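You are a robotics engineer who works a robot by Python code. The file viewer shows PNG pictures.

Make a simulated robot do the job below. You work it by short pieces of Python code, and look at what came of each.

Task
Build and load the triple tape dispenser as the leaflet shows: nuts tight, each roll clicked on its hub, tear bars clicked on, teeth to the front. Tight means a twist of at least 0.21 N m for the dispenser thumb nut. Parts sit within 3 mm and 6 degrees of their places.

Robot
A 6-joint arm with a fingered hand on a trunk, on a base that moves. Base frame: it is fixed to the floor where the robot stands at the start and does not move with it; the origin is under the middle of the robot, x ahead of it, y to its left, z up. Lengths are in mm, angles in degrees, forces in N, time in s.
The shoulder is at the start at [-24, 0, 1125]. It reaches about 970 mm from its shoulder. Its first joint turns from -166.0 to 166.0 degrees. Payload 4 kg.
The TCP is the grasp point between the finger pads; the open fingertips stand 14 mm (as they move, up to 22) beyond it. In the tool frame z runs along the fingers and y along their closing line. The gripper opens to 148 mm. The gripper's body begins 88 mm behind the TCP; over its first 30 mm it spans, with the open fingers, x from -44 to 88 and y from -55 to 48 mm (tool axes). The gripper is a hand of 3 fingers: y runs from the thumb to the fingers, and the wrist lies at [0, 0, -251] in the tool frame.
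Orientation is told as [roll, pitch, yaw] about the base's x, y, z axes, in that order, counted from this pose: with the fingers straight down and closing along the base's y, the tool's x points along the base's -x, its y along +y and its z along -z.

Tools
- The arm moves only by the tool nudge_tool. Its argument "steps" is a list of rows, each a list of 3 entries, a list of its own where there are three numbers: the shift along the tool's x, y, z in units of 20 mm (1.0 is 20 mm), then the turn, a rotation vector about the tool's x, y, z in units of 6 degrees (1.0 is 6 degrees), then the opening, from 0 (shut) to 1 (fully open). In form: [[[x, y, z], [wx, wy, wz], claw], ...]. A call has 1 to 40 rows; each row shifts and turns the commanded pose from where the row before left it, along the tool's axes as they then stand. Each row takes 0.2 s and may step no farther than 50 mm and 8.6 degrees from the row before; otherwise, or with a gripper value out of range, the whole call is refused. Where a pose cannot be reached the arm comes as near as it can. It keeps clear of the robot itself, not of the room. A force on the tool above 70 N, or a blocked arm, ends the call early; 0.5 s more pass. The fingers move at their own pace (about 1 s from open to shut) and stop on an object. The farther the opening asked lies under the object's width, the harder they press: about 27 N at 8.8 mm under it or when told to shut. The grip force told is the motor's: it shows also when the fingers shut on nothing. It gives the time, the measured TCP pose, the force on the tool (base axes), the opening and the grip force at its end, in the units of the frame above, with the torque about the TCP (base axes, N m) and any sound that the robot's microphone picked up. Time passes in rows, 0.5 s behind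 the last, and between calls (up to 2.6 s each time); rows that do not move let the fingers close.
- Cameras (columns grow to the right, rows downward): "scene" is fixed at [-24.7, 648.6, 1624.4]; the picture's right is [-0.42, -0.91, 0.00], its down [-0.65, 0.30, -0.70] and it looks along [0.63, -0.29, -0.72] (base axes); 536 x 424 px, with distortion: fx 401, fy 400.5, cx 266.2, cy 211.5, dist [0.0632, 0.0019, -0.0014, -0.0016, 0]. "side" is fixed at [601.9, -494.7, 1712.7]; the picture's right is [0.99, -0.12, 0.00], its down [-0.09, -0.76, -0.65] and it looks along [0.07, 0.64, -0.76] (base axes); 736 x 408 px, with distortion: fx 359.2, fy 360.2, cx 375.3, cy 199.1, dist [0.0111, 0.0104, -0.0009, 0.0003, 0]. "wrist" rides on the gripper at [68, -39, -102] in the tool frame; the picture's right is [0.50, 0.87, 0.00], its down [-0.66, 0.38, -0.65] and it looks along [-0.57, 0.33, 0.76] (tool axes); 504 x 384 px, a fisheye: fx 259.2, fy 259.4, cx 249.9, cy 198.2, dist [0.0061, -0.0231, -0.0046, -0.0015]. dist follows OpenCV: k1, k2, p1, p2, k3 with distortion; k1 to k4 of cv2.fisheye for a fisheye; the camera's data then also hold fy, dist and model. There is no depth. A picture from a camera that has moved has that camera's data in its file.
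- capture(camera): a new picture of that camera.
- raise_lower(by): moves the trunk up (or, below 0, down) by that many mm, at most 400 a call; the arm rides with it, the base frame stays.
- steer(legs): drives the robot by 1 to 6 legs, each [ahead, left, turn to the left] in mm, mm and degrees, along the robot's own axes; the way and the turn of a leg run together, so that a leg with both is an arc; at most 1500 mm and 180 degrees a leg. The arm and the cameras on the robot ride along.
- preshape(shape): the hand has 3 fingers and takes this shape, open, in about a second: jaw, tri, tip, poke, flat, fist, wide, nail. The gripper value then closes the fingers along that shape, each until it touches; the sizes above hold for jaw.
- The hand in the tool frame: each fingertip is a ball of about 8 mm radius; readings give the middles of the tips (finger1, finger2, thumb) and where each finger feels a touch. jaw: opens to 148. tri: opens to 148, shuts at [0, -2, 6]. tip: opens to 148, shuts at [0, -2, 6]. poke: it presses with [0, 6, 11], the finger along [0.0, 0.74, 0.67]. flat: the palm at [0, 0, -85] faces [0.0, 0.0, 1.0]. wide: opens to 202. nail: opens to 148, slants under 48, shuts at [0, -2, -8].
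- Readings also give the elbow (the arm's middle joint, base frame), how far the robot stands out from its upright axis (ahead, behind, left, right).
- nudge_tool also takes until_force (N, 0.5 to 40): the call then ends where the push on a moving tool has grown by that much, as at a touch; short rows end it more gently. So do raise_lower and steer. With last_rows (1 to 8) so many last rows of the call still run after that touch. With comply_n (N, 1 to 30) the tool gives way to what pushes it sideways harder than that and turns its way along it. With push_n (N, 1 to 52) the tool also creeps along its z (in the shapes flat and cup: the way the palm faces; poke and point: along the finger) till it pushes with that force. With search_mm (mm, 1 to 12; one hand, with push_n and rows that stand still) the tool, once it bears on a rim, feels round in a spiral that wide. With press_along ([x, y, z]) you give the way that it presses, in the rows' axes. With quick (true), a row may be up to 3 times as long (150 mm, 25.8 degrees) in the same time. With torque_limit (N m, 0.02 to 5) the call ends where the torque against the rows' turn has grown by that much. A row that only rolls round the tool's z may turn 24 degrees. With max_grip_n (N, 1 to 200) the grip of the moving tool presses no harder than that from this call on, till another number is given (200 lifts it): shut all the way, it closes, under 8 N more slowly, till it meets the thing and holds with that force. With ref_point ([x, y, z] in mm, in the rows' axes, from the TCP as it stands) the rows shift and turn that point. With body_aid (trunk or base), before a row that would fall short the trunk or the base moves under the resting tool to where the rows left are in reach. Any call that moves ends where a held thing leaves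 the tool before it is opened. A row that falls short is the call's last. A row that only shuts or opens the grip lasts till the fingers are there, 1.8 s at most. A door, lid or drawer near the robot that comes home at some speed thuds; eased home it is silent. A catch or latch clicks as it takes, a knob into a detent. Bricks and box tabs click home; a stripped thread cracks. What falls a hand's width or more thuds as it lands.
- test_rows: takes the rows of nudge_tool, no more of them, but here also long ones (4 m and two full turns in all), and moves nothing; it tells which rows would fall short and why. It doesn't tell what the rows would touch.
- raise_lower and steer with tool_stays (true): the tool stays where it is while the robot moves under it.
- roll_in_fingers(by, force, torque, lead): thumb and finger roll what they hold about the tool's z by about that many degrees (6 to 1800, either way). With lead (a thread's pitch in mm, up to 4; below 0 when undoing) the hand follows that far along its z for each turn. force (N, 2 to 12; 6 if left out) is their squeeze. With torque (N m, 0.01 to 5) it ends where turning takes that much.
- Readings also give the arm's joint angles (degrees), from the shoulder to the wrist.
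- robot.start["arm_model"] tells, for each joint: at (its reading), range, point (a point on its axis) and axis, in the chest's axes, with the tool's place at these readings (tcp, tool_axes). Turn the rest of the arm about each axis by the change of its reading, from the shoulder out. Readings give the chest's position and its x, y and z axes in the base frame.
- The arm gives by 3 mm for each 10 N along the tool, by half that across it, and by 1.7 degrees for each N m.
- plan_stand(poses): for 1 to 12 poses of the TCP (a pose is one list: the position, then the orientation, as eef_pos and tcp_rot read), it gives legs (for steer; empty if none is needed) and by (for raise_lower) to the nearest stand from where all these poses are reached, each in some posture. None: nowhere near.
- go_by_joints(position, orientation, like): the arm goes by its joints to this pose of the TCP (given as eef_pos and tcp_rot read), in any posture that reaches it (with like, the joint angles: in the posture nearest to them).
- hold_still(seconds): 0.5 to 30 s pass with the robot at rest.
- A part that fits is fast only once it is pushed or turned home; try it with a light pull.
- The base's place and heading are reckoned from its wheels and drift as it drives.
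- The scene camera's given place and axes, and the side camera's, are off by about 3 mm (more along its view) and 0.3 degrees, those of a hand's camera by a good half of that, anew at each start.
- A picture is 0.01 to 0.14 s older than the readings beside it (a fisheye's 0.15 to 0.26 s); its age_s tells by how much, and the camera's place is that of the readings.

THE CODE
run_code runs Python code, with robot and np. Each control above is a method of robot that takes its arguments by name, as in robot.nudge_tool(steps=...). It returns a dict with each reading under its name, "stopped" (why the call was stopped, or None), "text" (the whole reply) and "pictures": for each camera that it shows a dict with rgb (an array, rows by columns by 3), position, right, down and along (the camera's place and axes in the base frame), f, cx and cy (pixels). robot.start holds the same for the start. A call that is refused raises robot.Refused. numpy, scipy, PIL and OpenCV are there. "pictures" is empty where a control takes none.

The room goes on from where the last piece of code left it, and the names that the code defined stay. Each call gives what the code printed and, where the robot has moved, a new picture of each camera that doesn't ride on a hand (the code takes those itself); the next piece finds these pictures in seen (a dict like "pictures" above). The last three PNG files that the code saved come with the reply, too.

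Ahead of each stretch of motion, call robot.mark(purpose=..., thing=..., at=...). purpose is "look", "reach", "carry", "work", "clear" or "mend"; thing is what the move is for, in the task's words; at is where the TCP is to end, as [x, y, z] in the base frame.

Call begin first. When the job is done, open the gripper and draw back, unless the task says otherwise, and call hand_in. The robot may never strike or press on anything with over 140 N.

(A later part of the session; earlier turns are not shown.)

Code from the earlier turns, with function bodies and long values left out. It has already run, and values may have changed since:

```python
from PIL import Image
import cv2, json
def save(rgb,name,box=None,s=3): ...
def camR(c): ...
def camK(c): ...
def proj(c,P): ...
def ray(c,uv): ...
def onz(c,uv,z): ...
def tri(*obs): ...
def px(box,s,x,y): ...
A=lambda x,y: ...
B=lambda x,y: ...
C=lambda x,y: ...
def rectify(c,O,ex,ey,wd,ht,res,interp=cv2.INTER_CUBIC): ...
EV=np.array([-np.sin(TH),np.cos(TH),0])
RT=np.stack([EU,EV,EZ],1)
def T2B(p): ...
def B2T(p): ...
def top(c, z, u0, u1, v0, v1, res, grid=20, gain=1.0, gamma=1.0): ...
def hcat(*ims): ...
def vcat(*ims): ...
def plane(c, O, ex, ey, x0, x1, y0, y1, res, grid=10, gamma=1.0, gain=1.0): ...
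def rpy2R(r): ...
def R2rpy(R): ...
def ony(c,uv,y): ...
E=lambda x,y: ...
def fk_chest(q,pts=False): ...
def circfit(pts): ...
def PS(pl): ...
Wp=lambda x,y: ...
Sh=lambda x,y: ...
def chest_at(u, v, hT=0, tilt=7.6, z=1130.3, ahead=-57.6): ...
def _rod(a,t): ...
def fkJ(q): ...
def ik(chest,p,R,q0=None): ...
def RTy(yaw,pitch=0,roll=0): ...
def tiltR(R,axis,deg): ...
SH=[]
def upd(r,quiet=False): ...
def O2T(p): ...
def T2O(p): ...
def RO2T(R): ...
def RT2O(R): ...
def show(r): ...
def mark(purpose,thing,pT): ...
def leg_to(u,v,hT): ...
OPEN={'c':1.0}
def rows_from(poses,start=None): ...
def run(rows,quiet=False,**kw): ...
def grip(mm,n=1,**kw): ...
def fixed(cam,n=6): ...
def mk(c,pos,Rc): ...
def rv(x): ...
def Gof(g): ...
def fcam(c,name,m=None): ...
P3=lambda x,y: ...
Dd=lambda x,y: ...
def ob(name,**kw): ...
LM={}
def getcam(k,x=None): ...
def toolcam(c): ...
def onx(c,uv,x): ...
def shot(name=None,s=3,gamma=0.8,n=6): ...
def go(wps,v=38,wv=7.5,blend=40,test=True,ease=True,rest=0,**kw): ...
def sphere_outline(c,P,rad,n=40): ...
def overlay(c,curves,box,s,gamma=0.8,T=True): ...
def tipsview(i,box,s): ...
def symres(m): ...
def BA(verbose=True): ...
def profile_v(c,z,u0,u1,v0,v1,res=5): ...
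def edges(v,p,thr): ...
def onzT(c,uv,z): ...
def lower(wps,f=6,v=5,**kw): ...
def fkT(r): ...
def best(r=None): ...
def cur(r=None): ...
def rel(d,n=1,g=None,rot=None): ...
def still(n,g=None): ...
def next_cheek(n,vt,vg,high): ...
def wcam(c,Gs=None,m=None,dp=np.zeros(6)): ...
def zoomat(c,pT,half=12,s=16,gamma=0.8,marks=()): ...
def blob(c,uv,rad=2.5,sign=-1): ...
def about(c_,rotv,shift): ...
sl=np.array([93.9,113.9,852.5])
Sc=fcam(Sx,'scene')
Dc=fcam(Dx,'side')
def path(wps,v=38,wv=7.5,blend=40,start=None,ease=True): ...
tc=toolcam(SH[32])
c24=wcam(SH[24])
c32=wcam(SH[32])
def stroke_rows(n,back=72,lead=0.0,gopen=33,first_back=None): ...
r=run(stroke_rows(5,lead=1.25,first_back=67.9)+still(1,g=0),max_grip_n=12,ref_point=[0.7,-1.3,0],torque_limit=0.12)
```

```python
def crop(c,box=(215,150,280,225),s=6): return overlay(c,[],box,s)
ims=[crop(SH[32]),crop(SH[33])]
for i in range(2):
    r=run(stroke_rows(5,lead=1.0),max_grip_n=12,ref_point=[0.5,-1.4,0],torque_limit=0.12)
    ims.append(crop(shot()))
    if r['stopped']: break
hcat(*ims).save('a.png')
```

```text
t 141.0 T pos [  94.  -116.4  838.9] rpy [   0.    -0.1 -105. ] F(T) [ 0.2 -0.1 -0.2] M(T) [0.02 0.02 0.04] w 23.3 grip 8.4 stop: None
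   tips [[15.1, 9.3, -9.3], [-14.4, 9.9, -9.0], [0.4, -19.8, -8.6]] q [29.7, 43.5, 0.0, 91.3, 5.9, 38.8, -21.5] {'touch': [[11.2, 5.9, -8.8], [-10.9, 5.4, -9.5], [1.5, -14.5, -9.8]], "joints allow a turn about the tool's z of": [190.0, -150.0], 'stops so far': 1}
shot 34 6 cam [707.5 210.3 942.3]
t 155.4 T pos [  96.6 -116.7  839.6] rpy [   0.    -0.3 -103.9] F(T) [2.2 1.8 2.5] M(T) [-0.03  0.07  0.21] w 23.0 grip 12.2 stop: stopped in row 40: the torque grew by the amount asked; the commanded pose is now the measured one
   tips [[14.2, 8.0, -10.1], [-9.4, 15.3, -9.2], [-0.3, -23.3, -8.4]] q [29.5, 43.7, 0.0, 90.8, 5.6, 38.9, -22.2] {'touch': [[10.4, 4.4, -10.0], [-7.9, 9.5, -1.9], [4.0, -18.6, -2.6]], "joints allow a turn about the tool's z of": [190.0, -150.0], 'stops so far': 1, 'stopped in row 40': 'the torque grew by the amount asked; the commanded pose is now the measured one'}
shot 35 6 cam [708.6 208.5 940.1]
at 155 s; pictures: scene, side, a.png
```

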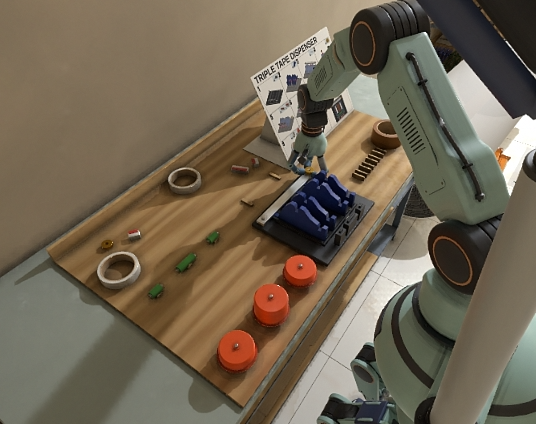

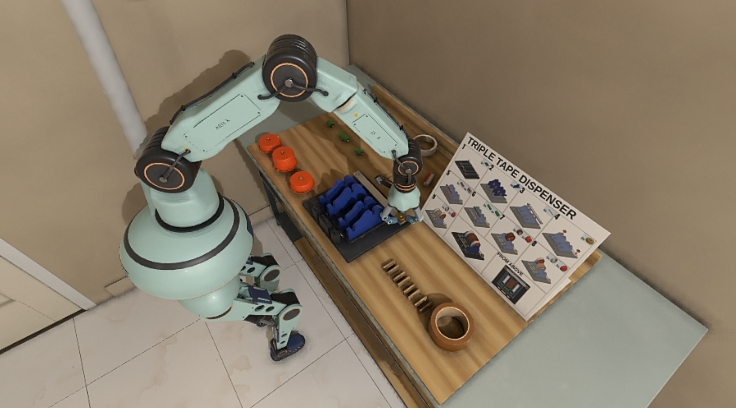

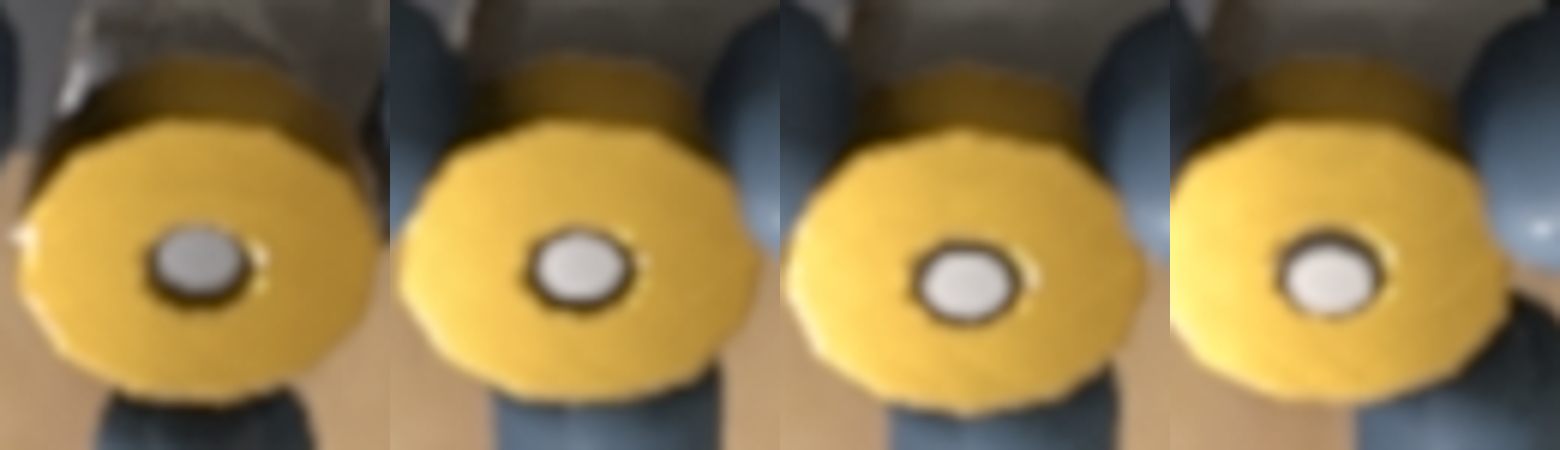

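```python
p,R=cur()
r=run([[[0,0,0],[0,0,0],33/148]]+rel([-2,0.3,2.0],1,g=33)+[[[0,0,0],[0,0,-70.9/18],33/148]]*3+still(3,g=33))
c=shot('a.png')
c30=wcam(SH[30]);c31=wcam(SH[31]);c36=wcam(c)
hcat(top(c30,839,70,120,-140,-60,8,5),top(c32,839,70,120,-140,-60,8,5)).save('b.png')
hcat(top(c36,839,70,120,-140,-60,8,5),top(c36,851,70,120,-140,-60,8,5)).save('c.png')
```

```text
t 158.1 T pos [  93.1 -117.2  840.8] rpy [ -0.2   0.2 -33.5] F(T) [ 0.7  0.2 -0.1] M(T) [ 0.04 -0.03 -0.05] w 33.0 grip 0.0 stop: None
   tips [[21.8, 11.5, -7.9], [-21.0, 12.4, -8.1], [-0.1, -24.0, -7.4]] q [29.7, 43.3, 0.0, 91.3, 5.6, 38.9, -92.7] {'mean force': [0.35, 0.13, 0.02], "joints allow a turn about the tool's z of": [260.0, -80.0], 'stops so far': 1}
shot 36 6 cam [693.  119.1 943.6]
at 158 s; pictures: scene, side, a.png, b.png, c.png
```

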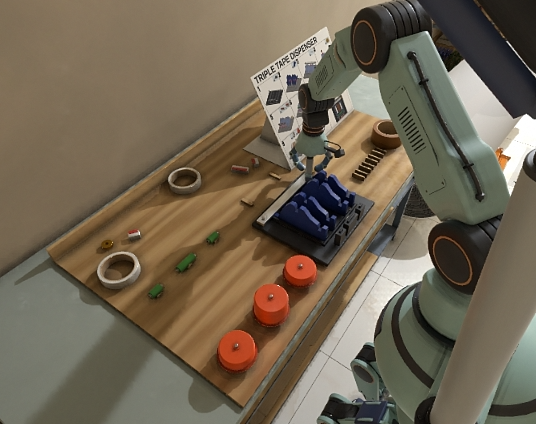

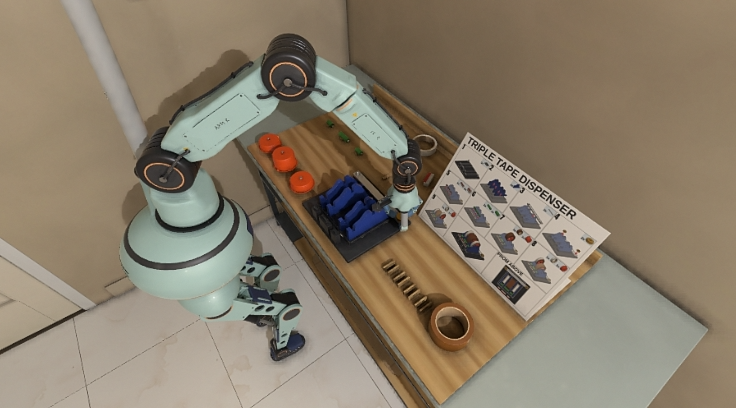

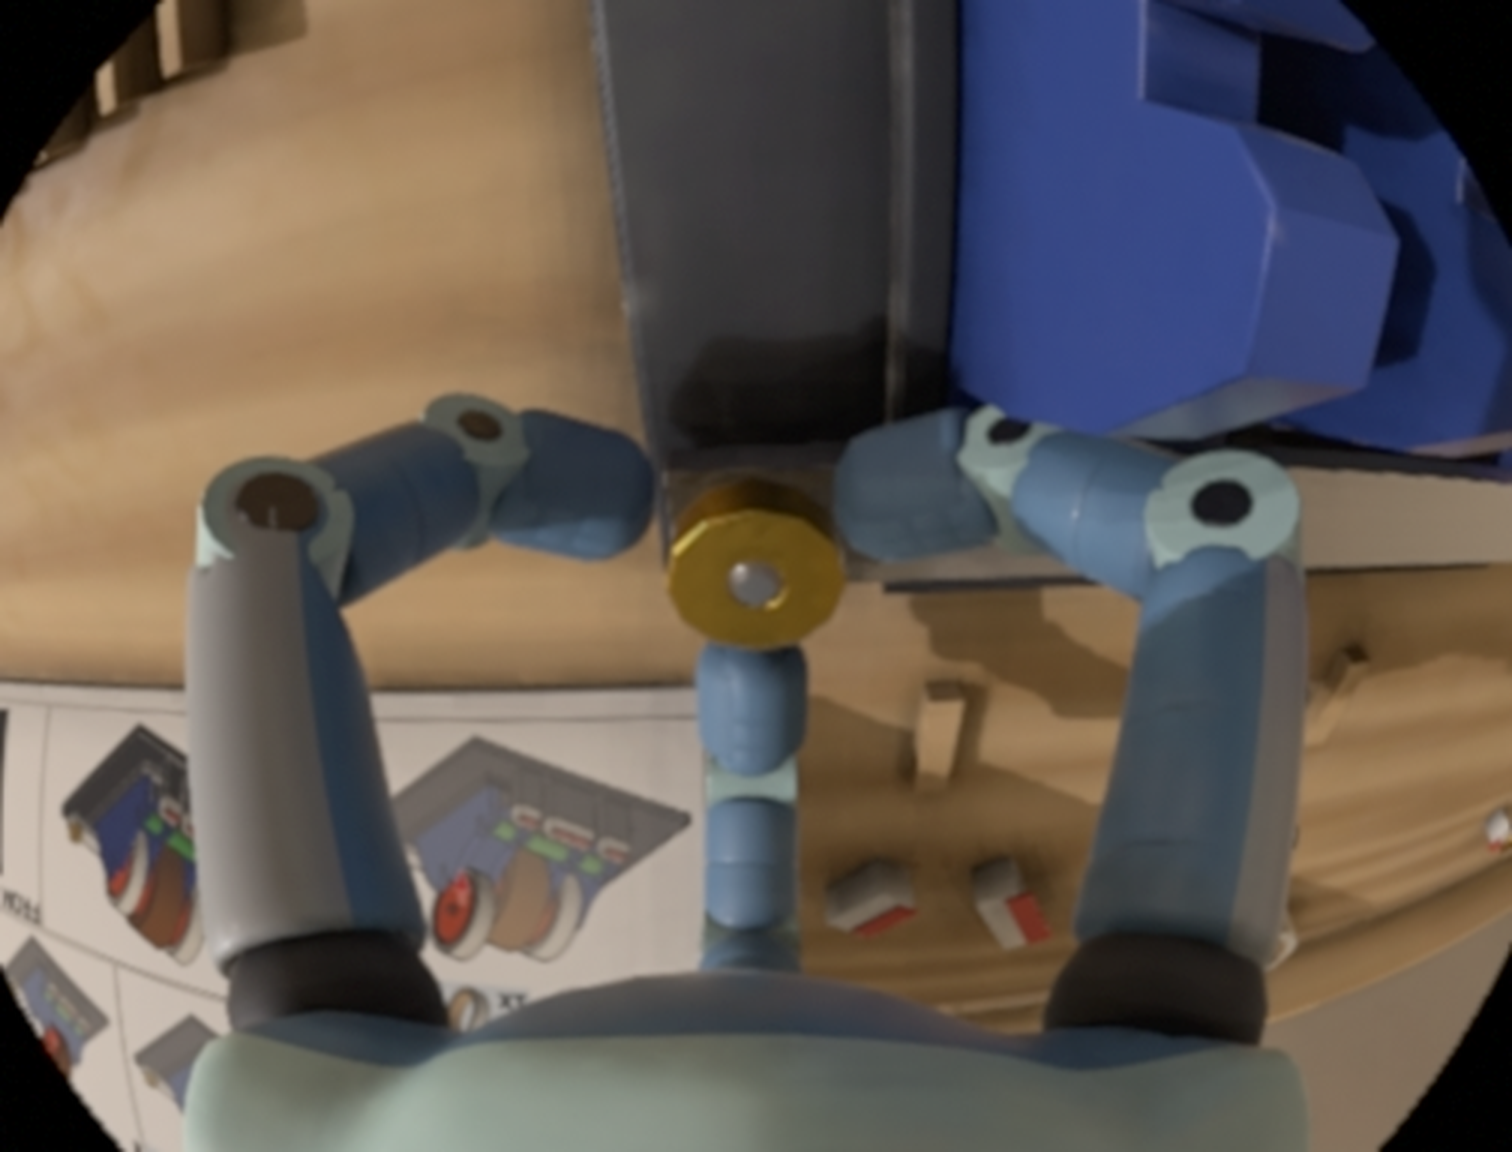

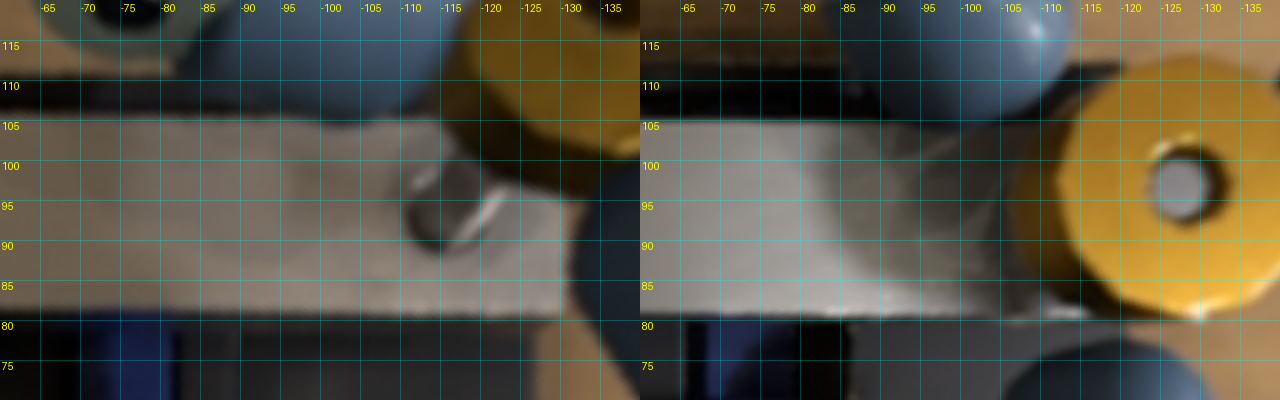

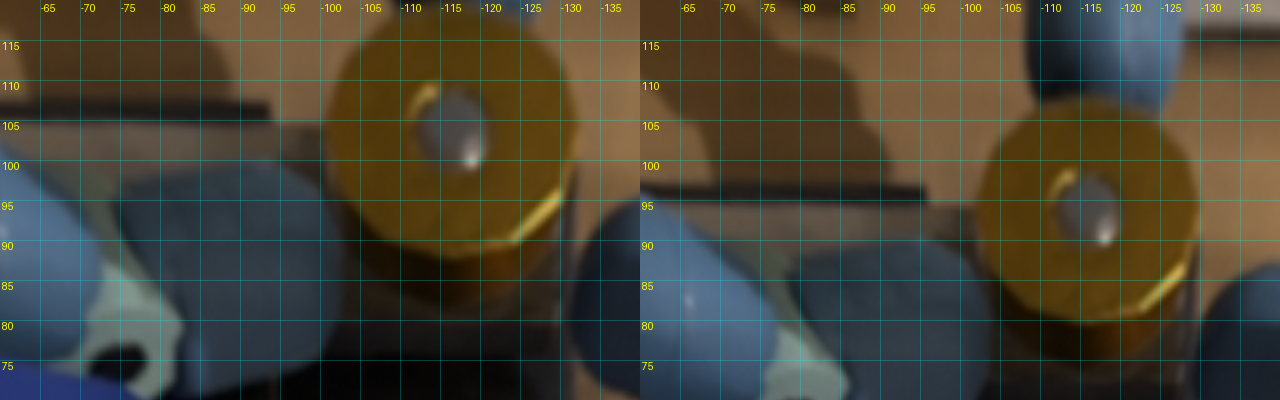

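```python
def tight_stroke(lim=0.28,deg=71,n=6,gn=24,lead=0.0):
    run(still(1,g=0),quiet=True,max_grip_n=gn)
    return run([[[0,0,lead*deg/360/n/20],[0,0,deg/6/n],0.0]]*n,ref_point=[0.3,-1.2,0],torque_limit=lim)
def back_to(yaw):
    y=R2rpy(cur()[1])[2];b=yaw-y;k=int(np.ceil(abs(b)/24))
    return run(still(1,g=33)+[[[0,0,0],[0,0,-b/6/k],33/148]]*k,quiet=True,ref_point=[0.3,-1.2,0])
for i in range(4):
    r=tight_stroke()
    if r['stopped']: break
    back_to(-33.5)
c=shot('a.png')
```

```text
t 161.1 T pos [  92.1 -117.3  839.3] rpy [   0.    -0.2 -104.9] F(T) [-3.9  1.6 -0.3] M(T) [0.01 0.04 0.06] w 22.3 grip 23.9 stop: None
   tips [[16.9, 8.7, -10.0], [-14.2, 7.4, -9.5], [-0.2, -19.0, -9.2]] q [29.8, 43.4, 0.0, 91.5, 5.8, 38.7, -21.6] {'touch': [[13.2, 7.3, -8.3], [-9.8, 4.7, -8.6], [2.7, -13.9, -9.2]], "joints allow a turn about the tool's z of": [190.0, -150.0], 'stops so far': 1}
t 166.3 T pos [  94.2 -117.4  839.7] rpy [   0.2   -0.1 -104.2] F(T) [-1.9  2.5 -0.1] M(T) [0.03 0.02 0.04] w 22.3 grip 24.3 stop: None
   tips [[16.9, 8.6, -8.7], [-14.2, 8.3, -9.8], [0.2, -18.8, -9.3]] q [29.8, 43.4, 0.0, 91.4, 6.1, 38.5, -22.6] {'touch': [[13.1, 5.2, -9.4], [-9.5, 5.4, -10.2], [-0.1, -14.1, -9.0]], "joints allow a turn about the tool's z of": [190.0, -150.0], 'stops so far': 1}
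t 170.9 T pos [  92.4 -116.9  839.7] rpy [  -0.1    0.1 -104.6] F(T) [-3.2  0.1 -0.3] M(T) [ 0.02 -0.02  0.05] w 21.9 grip 23.6 stop: None
   tips [[17.0, 9.1, -8.8], [-14.9, 8.2, -10.8], [0.2, -18.1, -8.7]] q [29.9, 43.4, 0.0, 91.4, 6.2, 38.8, -22.3] {'touch': [[13.1, 6.9, -9.0], [-9.1, 6.6, -9.9], [0.3, -12.5, -9.1]], "joints allow a turn about the tool's z of": [190.0, -150.0], 'stops so far': 1}
t 176.1 T pos [  93.4 -118.3  839.8] rpy [   0.1    0.  -104.6] F(T) [-1.2  2.1  0.2] M(T) [-0.06 -0.01  0.  ] w 22.6 grip 23.9 stop: None
   tips [[16.6, 9.8, -8.9], [-14.0, 8.1, -9.6], [0.3, -19.1, -8.9]] q [29.9, 43.4, 0.0, 91.4, 6.1, 38.6, -22.2] {'touch': [[13.9, 5.9, -9.4], [-10.4, 5.0, -9.3], [0.2, -14.3, -9.2]], "joints allow a turn about the tool's z of": [190.0, -150.0], 'stops so far': 1}
shot 37 6 cam [692.3 119.4 941.7]
at 178 s; pictures: scene, side, a.png
```

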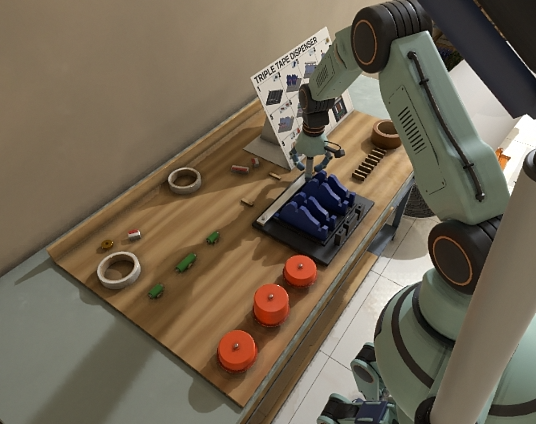

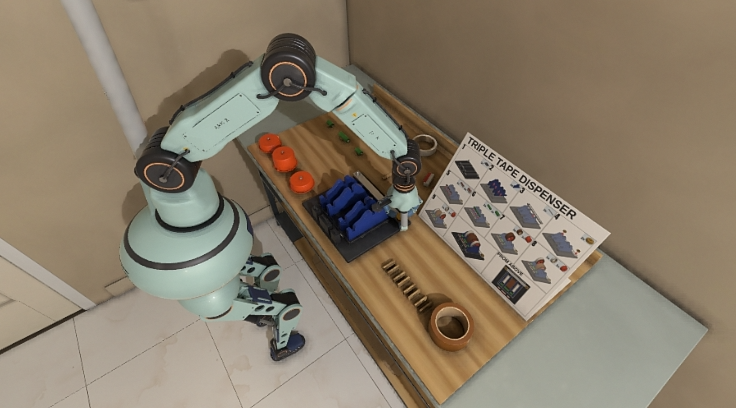

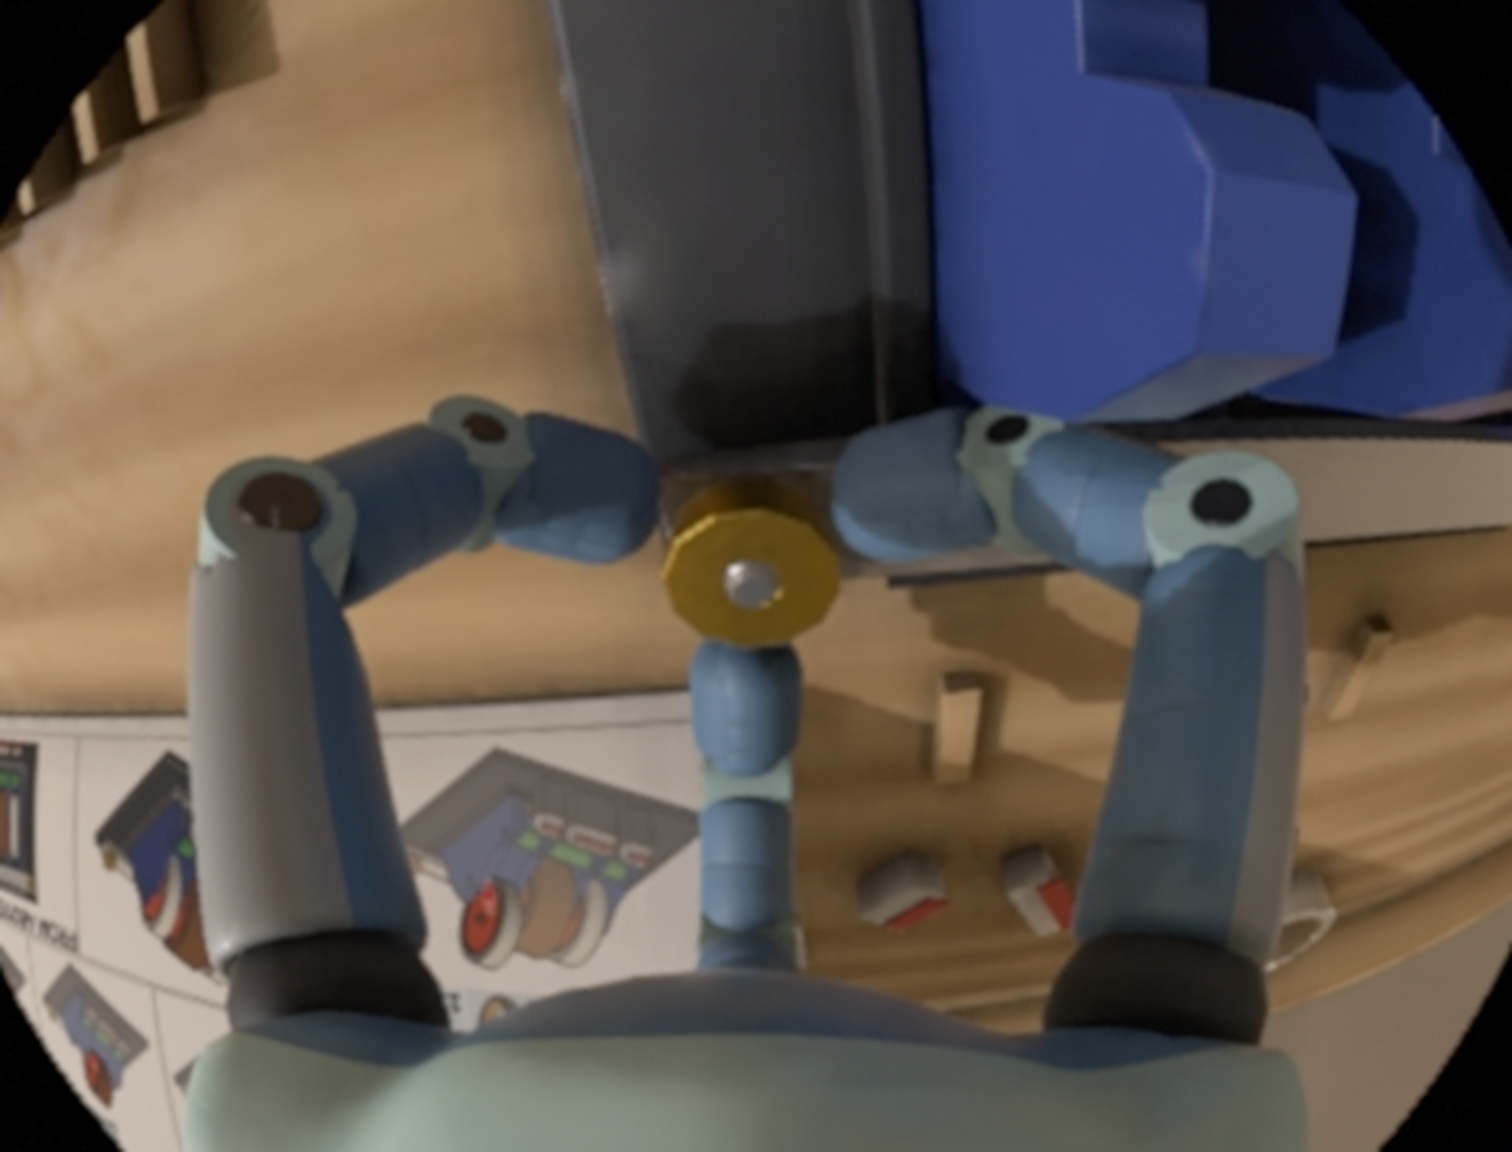

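```python
rows=stroke_rows(5,back=71,first_back=0)
rows[0]=[rel([0,0.4,0.9])[0][0],[0,0,0],0.0]
r=run(rows,max_grip_n=20,ref_point=[0.3,-1.2,0],torque_limit=0.16)
c=shot('a.png')
```

```text
t 191.5 T pos [  93.5 -115.8  840.3] rpy [   0.1   -0.2 -104.7] F(T) [1.2 3.8 0.6] M(T) [-0.04  0.    0.02] w 22.8 grip 20.3 stop: None
   tips [[17.5, 7.0, -8.9], [-14.8, 10.3, -8.5], [0.5, -19.2, -8.9]] q [29.7, 43.2, 0.0, 91.7, 6.0, 38.5, -21.9] {'touch': [[12.5, 7.3, -8.8], [-11.2, 7.3, -9.3], [-0.6, -14.3, -9.5]], "joints allow a turn about the tool's z of": [190.0, -150.0], 'stops so far': 1}
shot 38 6 cam [706.4 209.5 942.8]
at 192 s; pictures: scene, side, a.png
```

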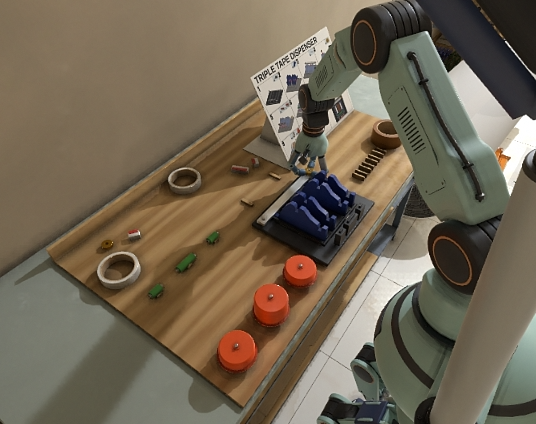

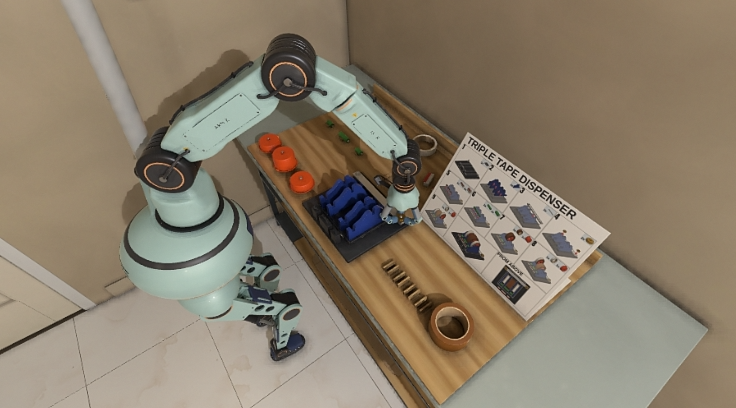

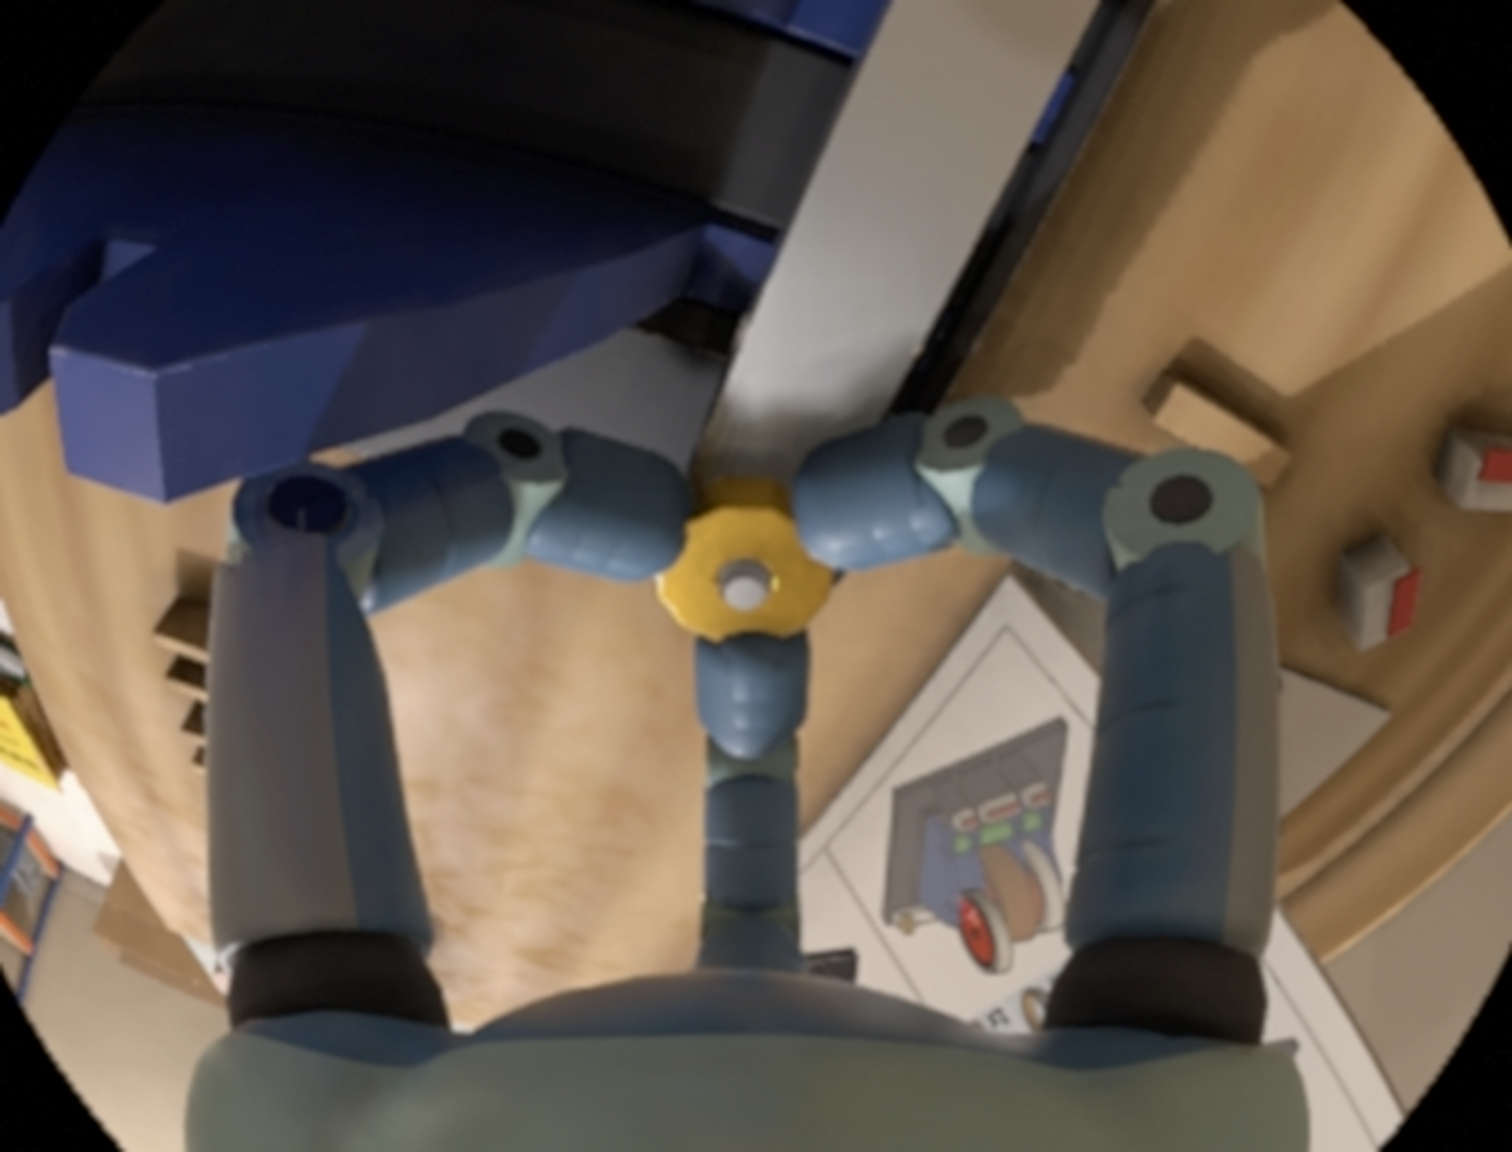

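```python
Sy=fcam(fixed('scene',10),'scene');Dy=fcam(fixed('side',10),'side')
vcat(hcat(zoomat(Sc,sl,14,14),zoomat(Sy,sl,14,14),zoomat(Dc,sl,14,14),zoomat(Dy,sl,14,14)),hcat(*[crop(SH[i]) for i in (32,36,37,38)])).save('a.png')
c38=wcam(SH[38])
for i,(a,b) in {32:((744,580),(744,578)),36:((756,579),(755,582)),37:((752,578),(750,584)),38:((745,577),(745,592))}.items():
    cc=wcam(SH[i]);d=ray(cc,P3(*a));o_=B2T(cc['position']);d=RT.T@d;t=((np.array([93.5,-115.8])-o_[:2])@d[:2])/(d[:2]@d[:2]);print(i,o_+t*d)
```

```text
32 [  92.62 -116.09  853.37]
36 [  93.49 -115.91  849.75]
37 [  93.5  -115.75  849.11]
38 [  92.94 -115.95  848.99]
at 192 s; pictures: a.png
```

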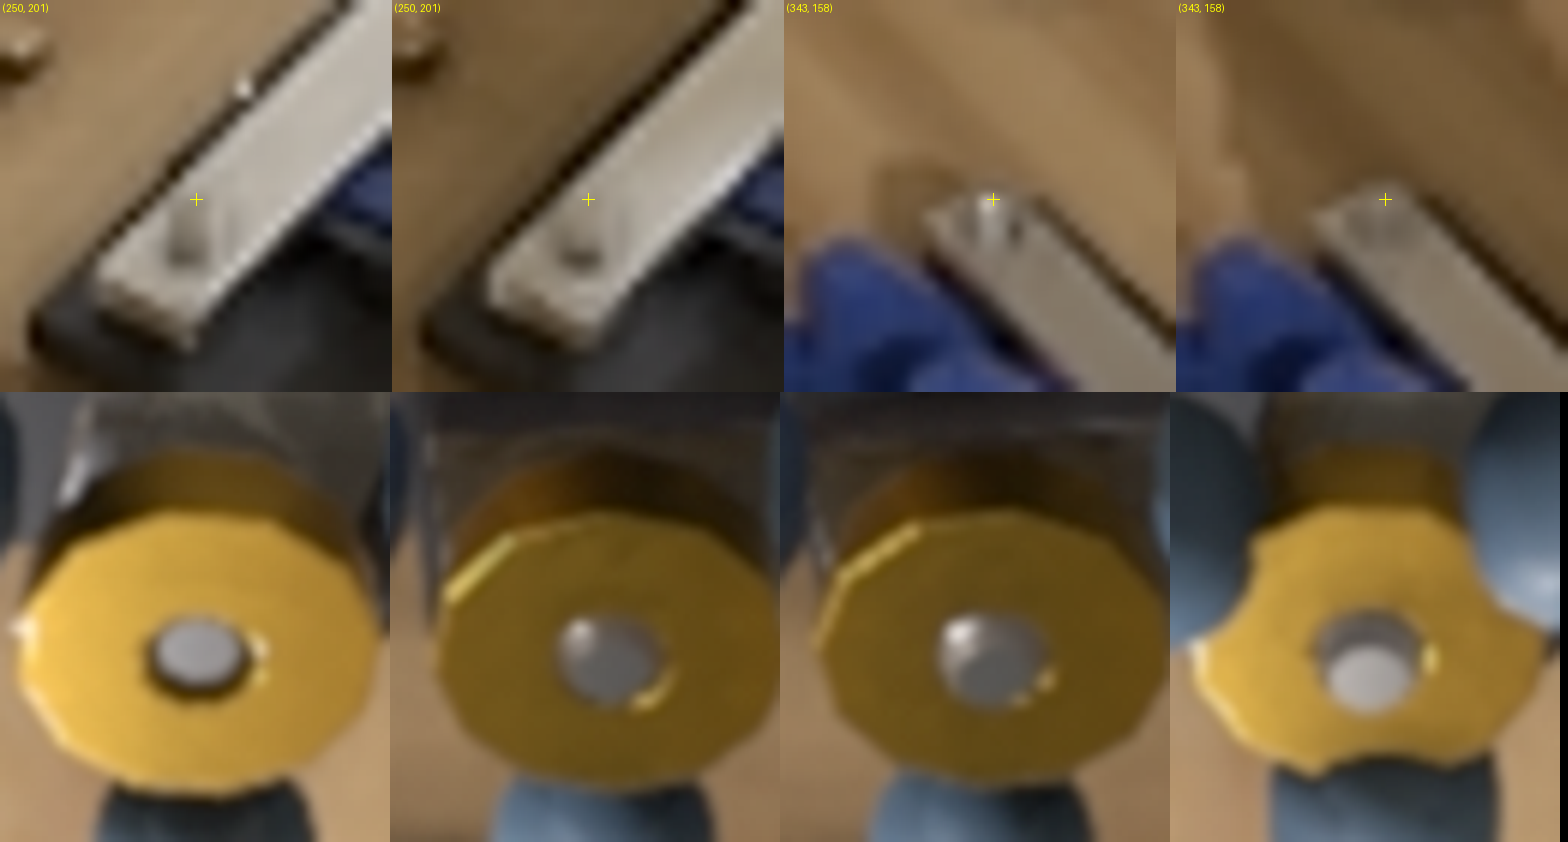

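```python
rows=stroke_rows(5,back=71)
rows[1]=[rel([0,-0.3,-0.6])[0][0],rows[1][1],rows[1][2]]
r=run(rows,max_grip_n=20,ref_point=[0.3,-1.2,0],torque_limit=0.16)
c=shot('a.png')
```

```text
t 206.2 T pos [  92.8 -117.   840.1] rpy [  -0.4   -0.3 -104.5] F(T) [-2.8  1.   0.1] M(T) [-0.04  0.08  0.01] w 23.6 grip 20.2 stop: None
   tips [[17.5, 9.3, -9.1], [-15.1, 8.7, -9.9], [0.3, -19.1, -8.7]] q [29.7, 43.5, 0.0, 91.1, 5.4, 39.2, -21.6] {'touch': [[12.8, 6.1, -7.3], [-9.7, 8.3, -6.0], [2.7, -14.5, -4.6]], "joints allow a turn about the tool's z of": [190.0, -150.0], 'stops so far': 1}
shot 39 6 cam [706.5 209.5 942.5]
at 206 s; pictures: scene, side, a.png
```

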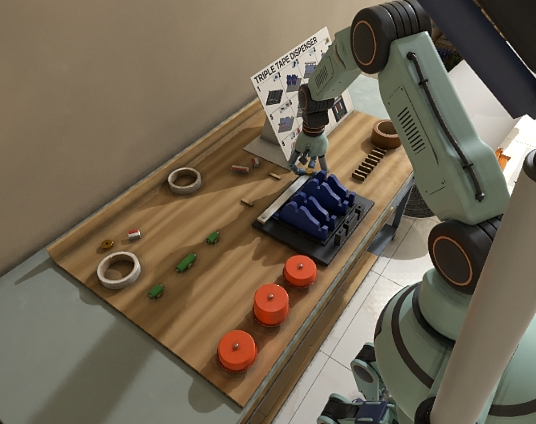

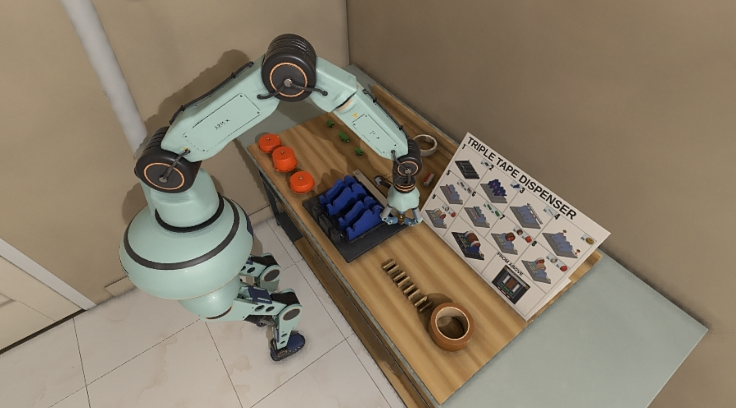

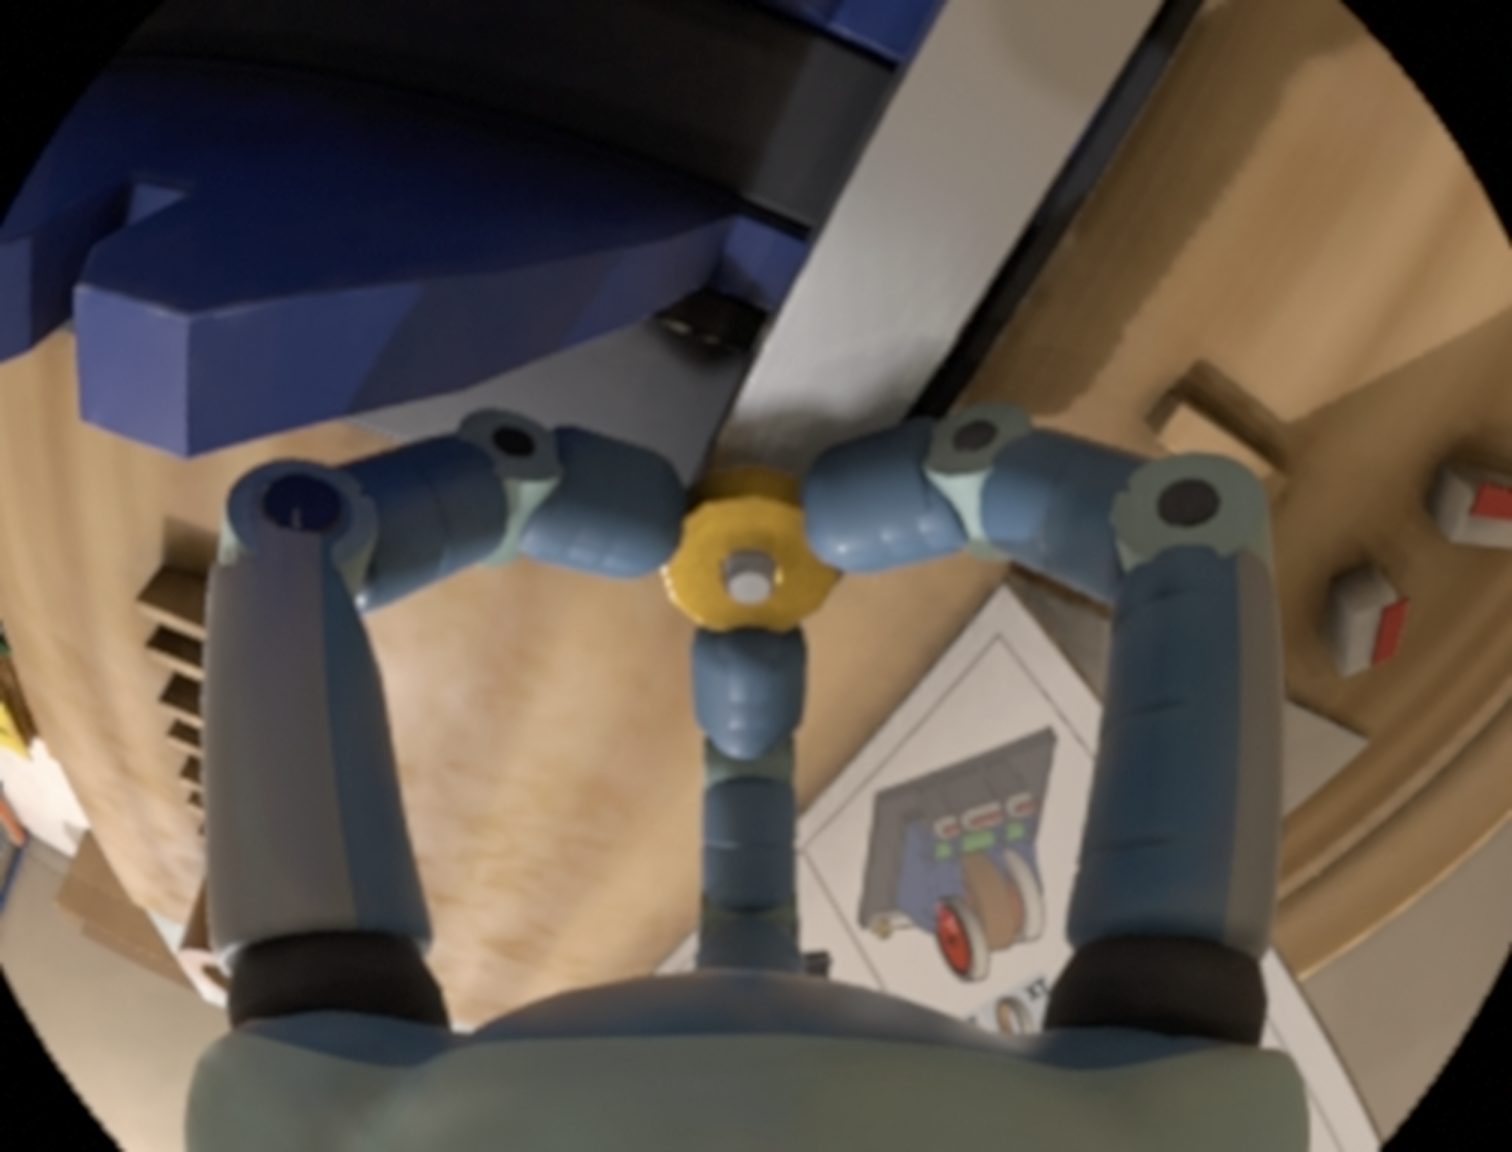

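```python
Sy=fcam(fixed('scene',10),'scene');Dy=fcam(fixed('side',10),'side')
vcat(hcat(zoomat(Sc,sl,14,14),zoomat(Sy,sl,14,14),zoomat(Dc,sl,14,14),zoomat(Dy,sl,14,14)),hcat(*[crop(SH[i]) for i in (29,32,38,39)])).save('a.png')
```

```text
at 206 s; pictures: a.png
```

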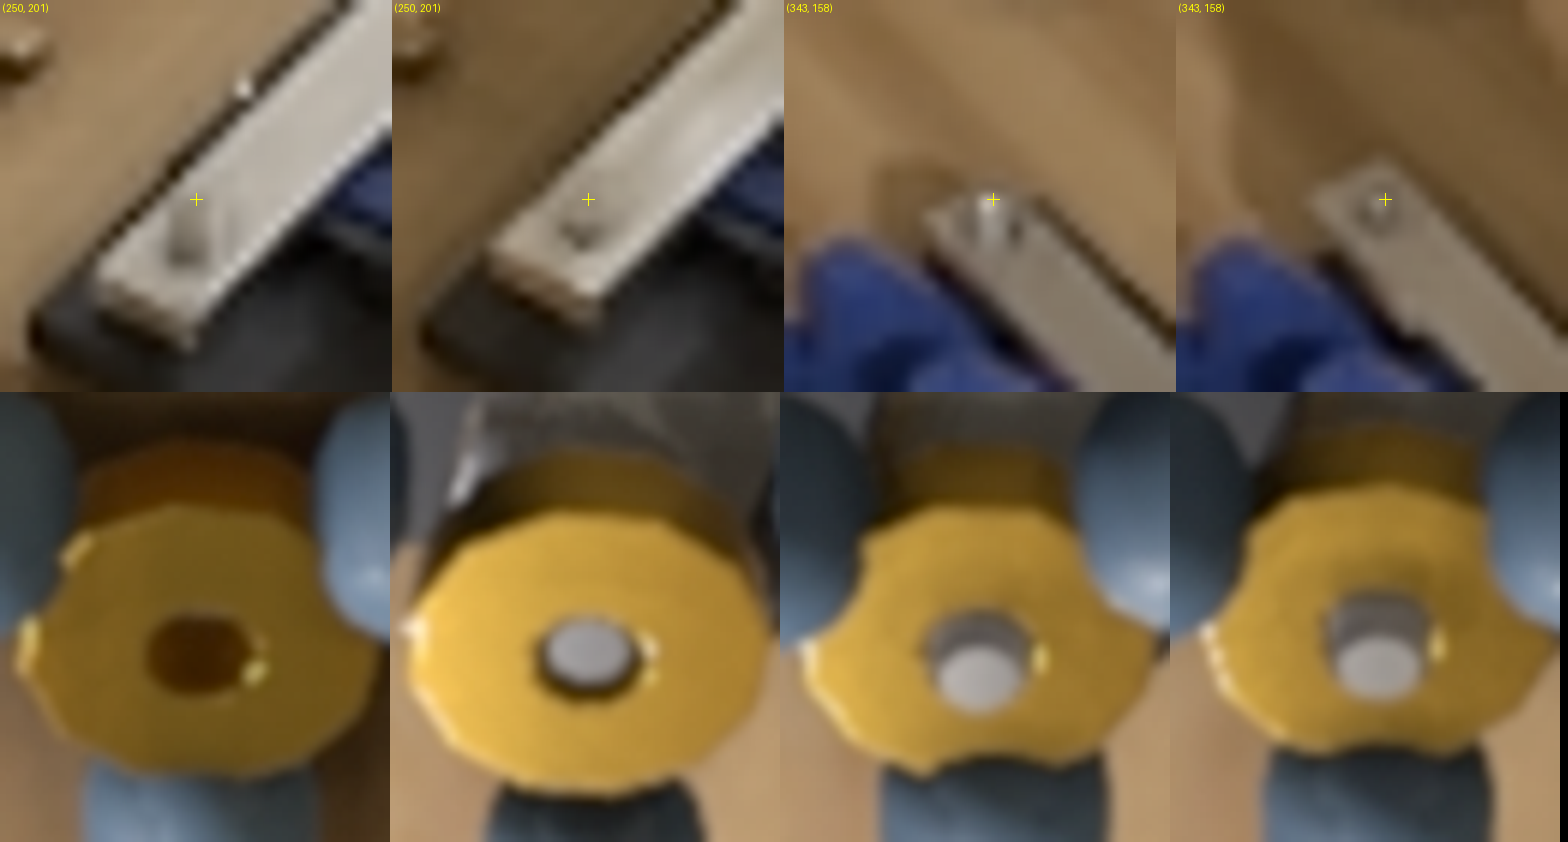

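```python
mark('mend','thumb nut 1',[93.5,-116.5,840])
Z=[0,0,0]
def undo(first):
    rows=[] if first else [[Z,Z,33/148]]+[[Z,[0,0,71/18],33/148]]*3+[[Z,Z,33/148],[Z,Z,0.0]]
    return rows+[[Z,[0,0,-71/18],0.0]]*3+[[Z,Z,0.0]]
r=run(undo(True)+undo(False)+undo(False),max_grip_n=20,ref_point=[0.3,-1.2,0])
Sy=fcam(fixed('scene',10),'scene');Dy=fcam(fixed('side',10),'side')
vcat(hcat(zoomat(Sc,sl,14,14),zoomat(Sy,sl,14,14),zoomat(Dc,sl,14,14),zoomat(Dy,sl,14,14)),hcat(crop(SH[38]),crop(SH[39]),crop(shot()))).save('a.png')
```

```text
t 214.4 T pos [  95.9 -116.1  839.5] rpy [  0.1  -0.1 -33. ] F(T) [2.9 2.5 1.4] M(T) [-0.01  0.03 -0.03] w 23.3 grip 20.0 stop: None
   tips [[15.1, 11.7, -10.0], [-13.3, 6.8, -9.7], [-0.5, -19.0, -10.0]] q [29.7, 43.5, 0.0, 91.1, 6.2, 38.8, -93.7] {'touch': [[12.1, 9.3, -9.8], [-9.2, 5.3, -9.3], [1.3, -14.5, -9.8]], "joints allow a turn about the tool's z of": [260.0, -80.0], 'stops so far': 1}
shot 40 6 cam [695.2 119.4 941.8]
at 214 s; pictures: scene, side, a.png
```

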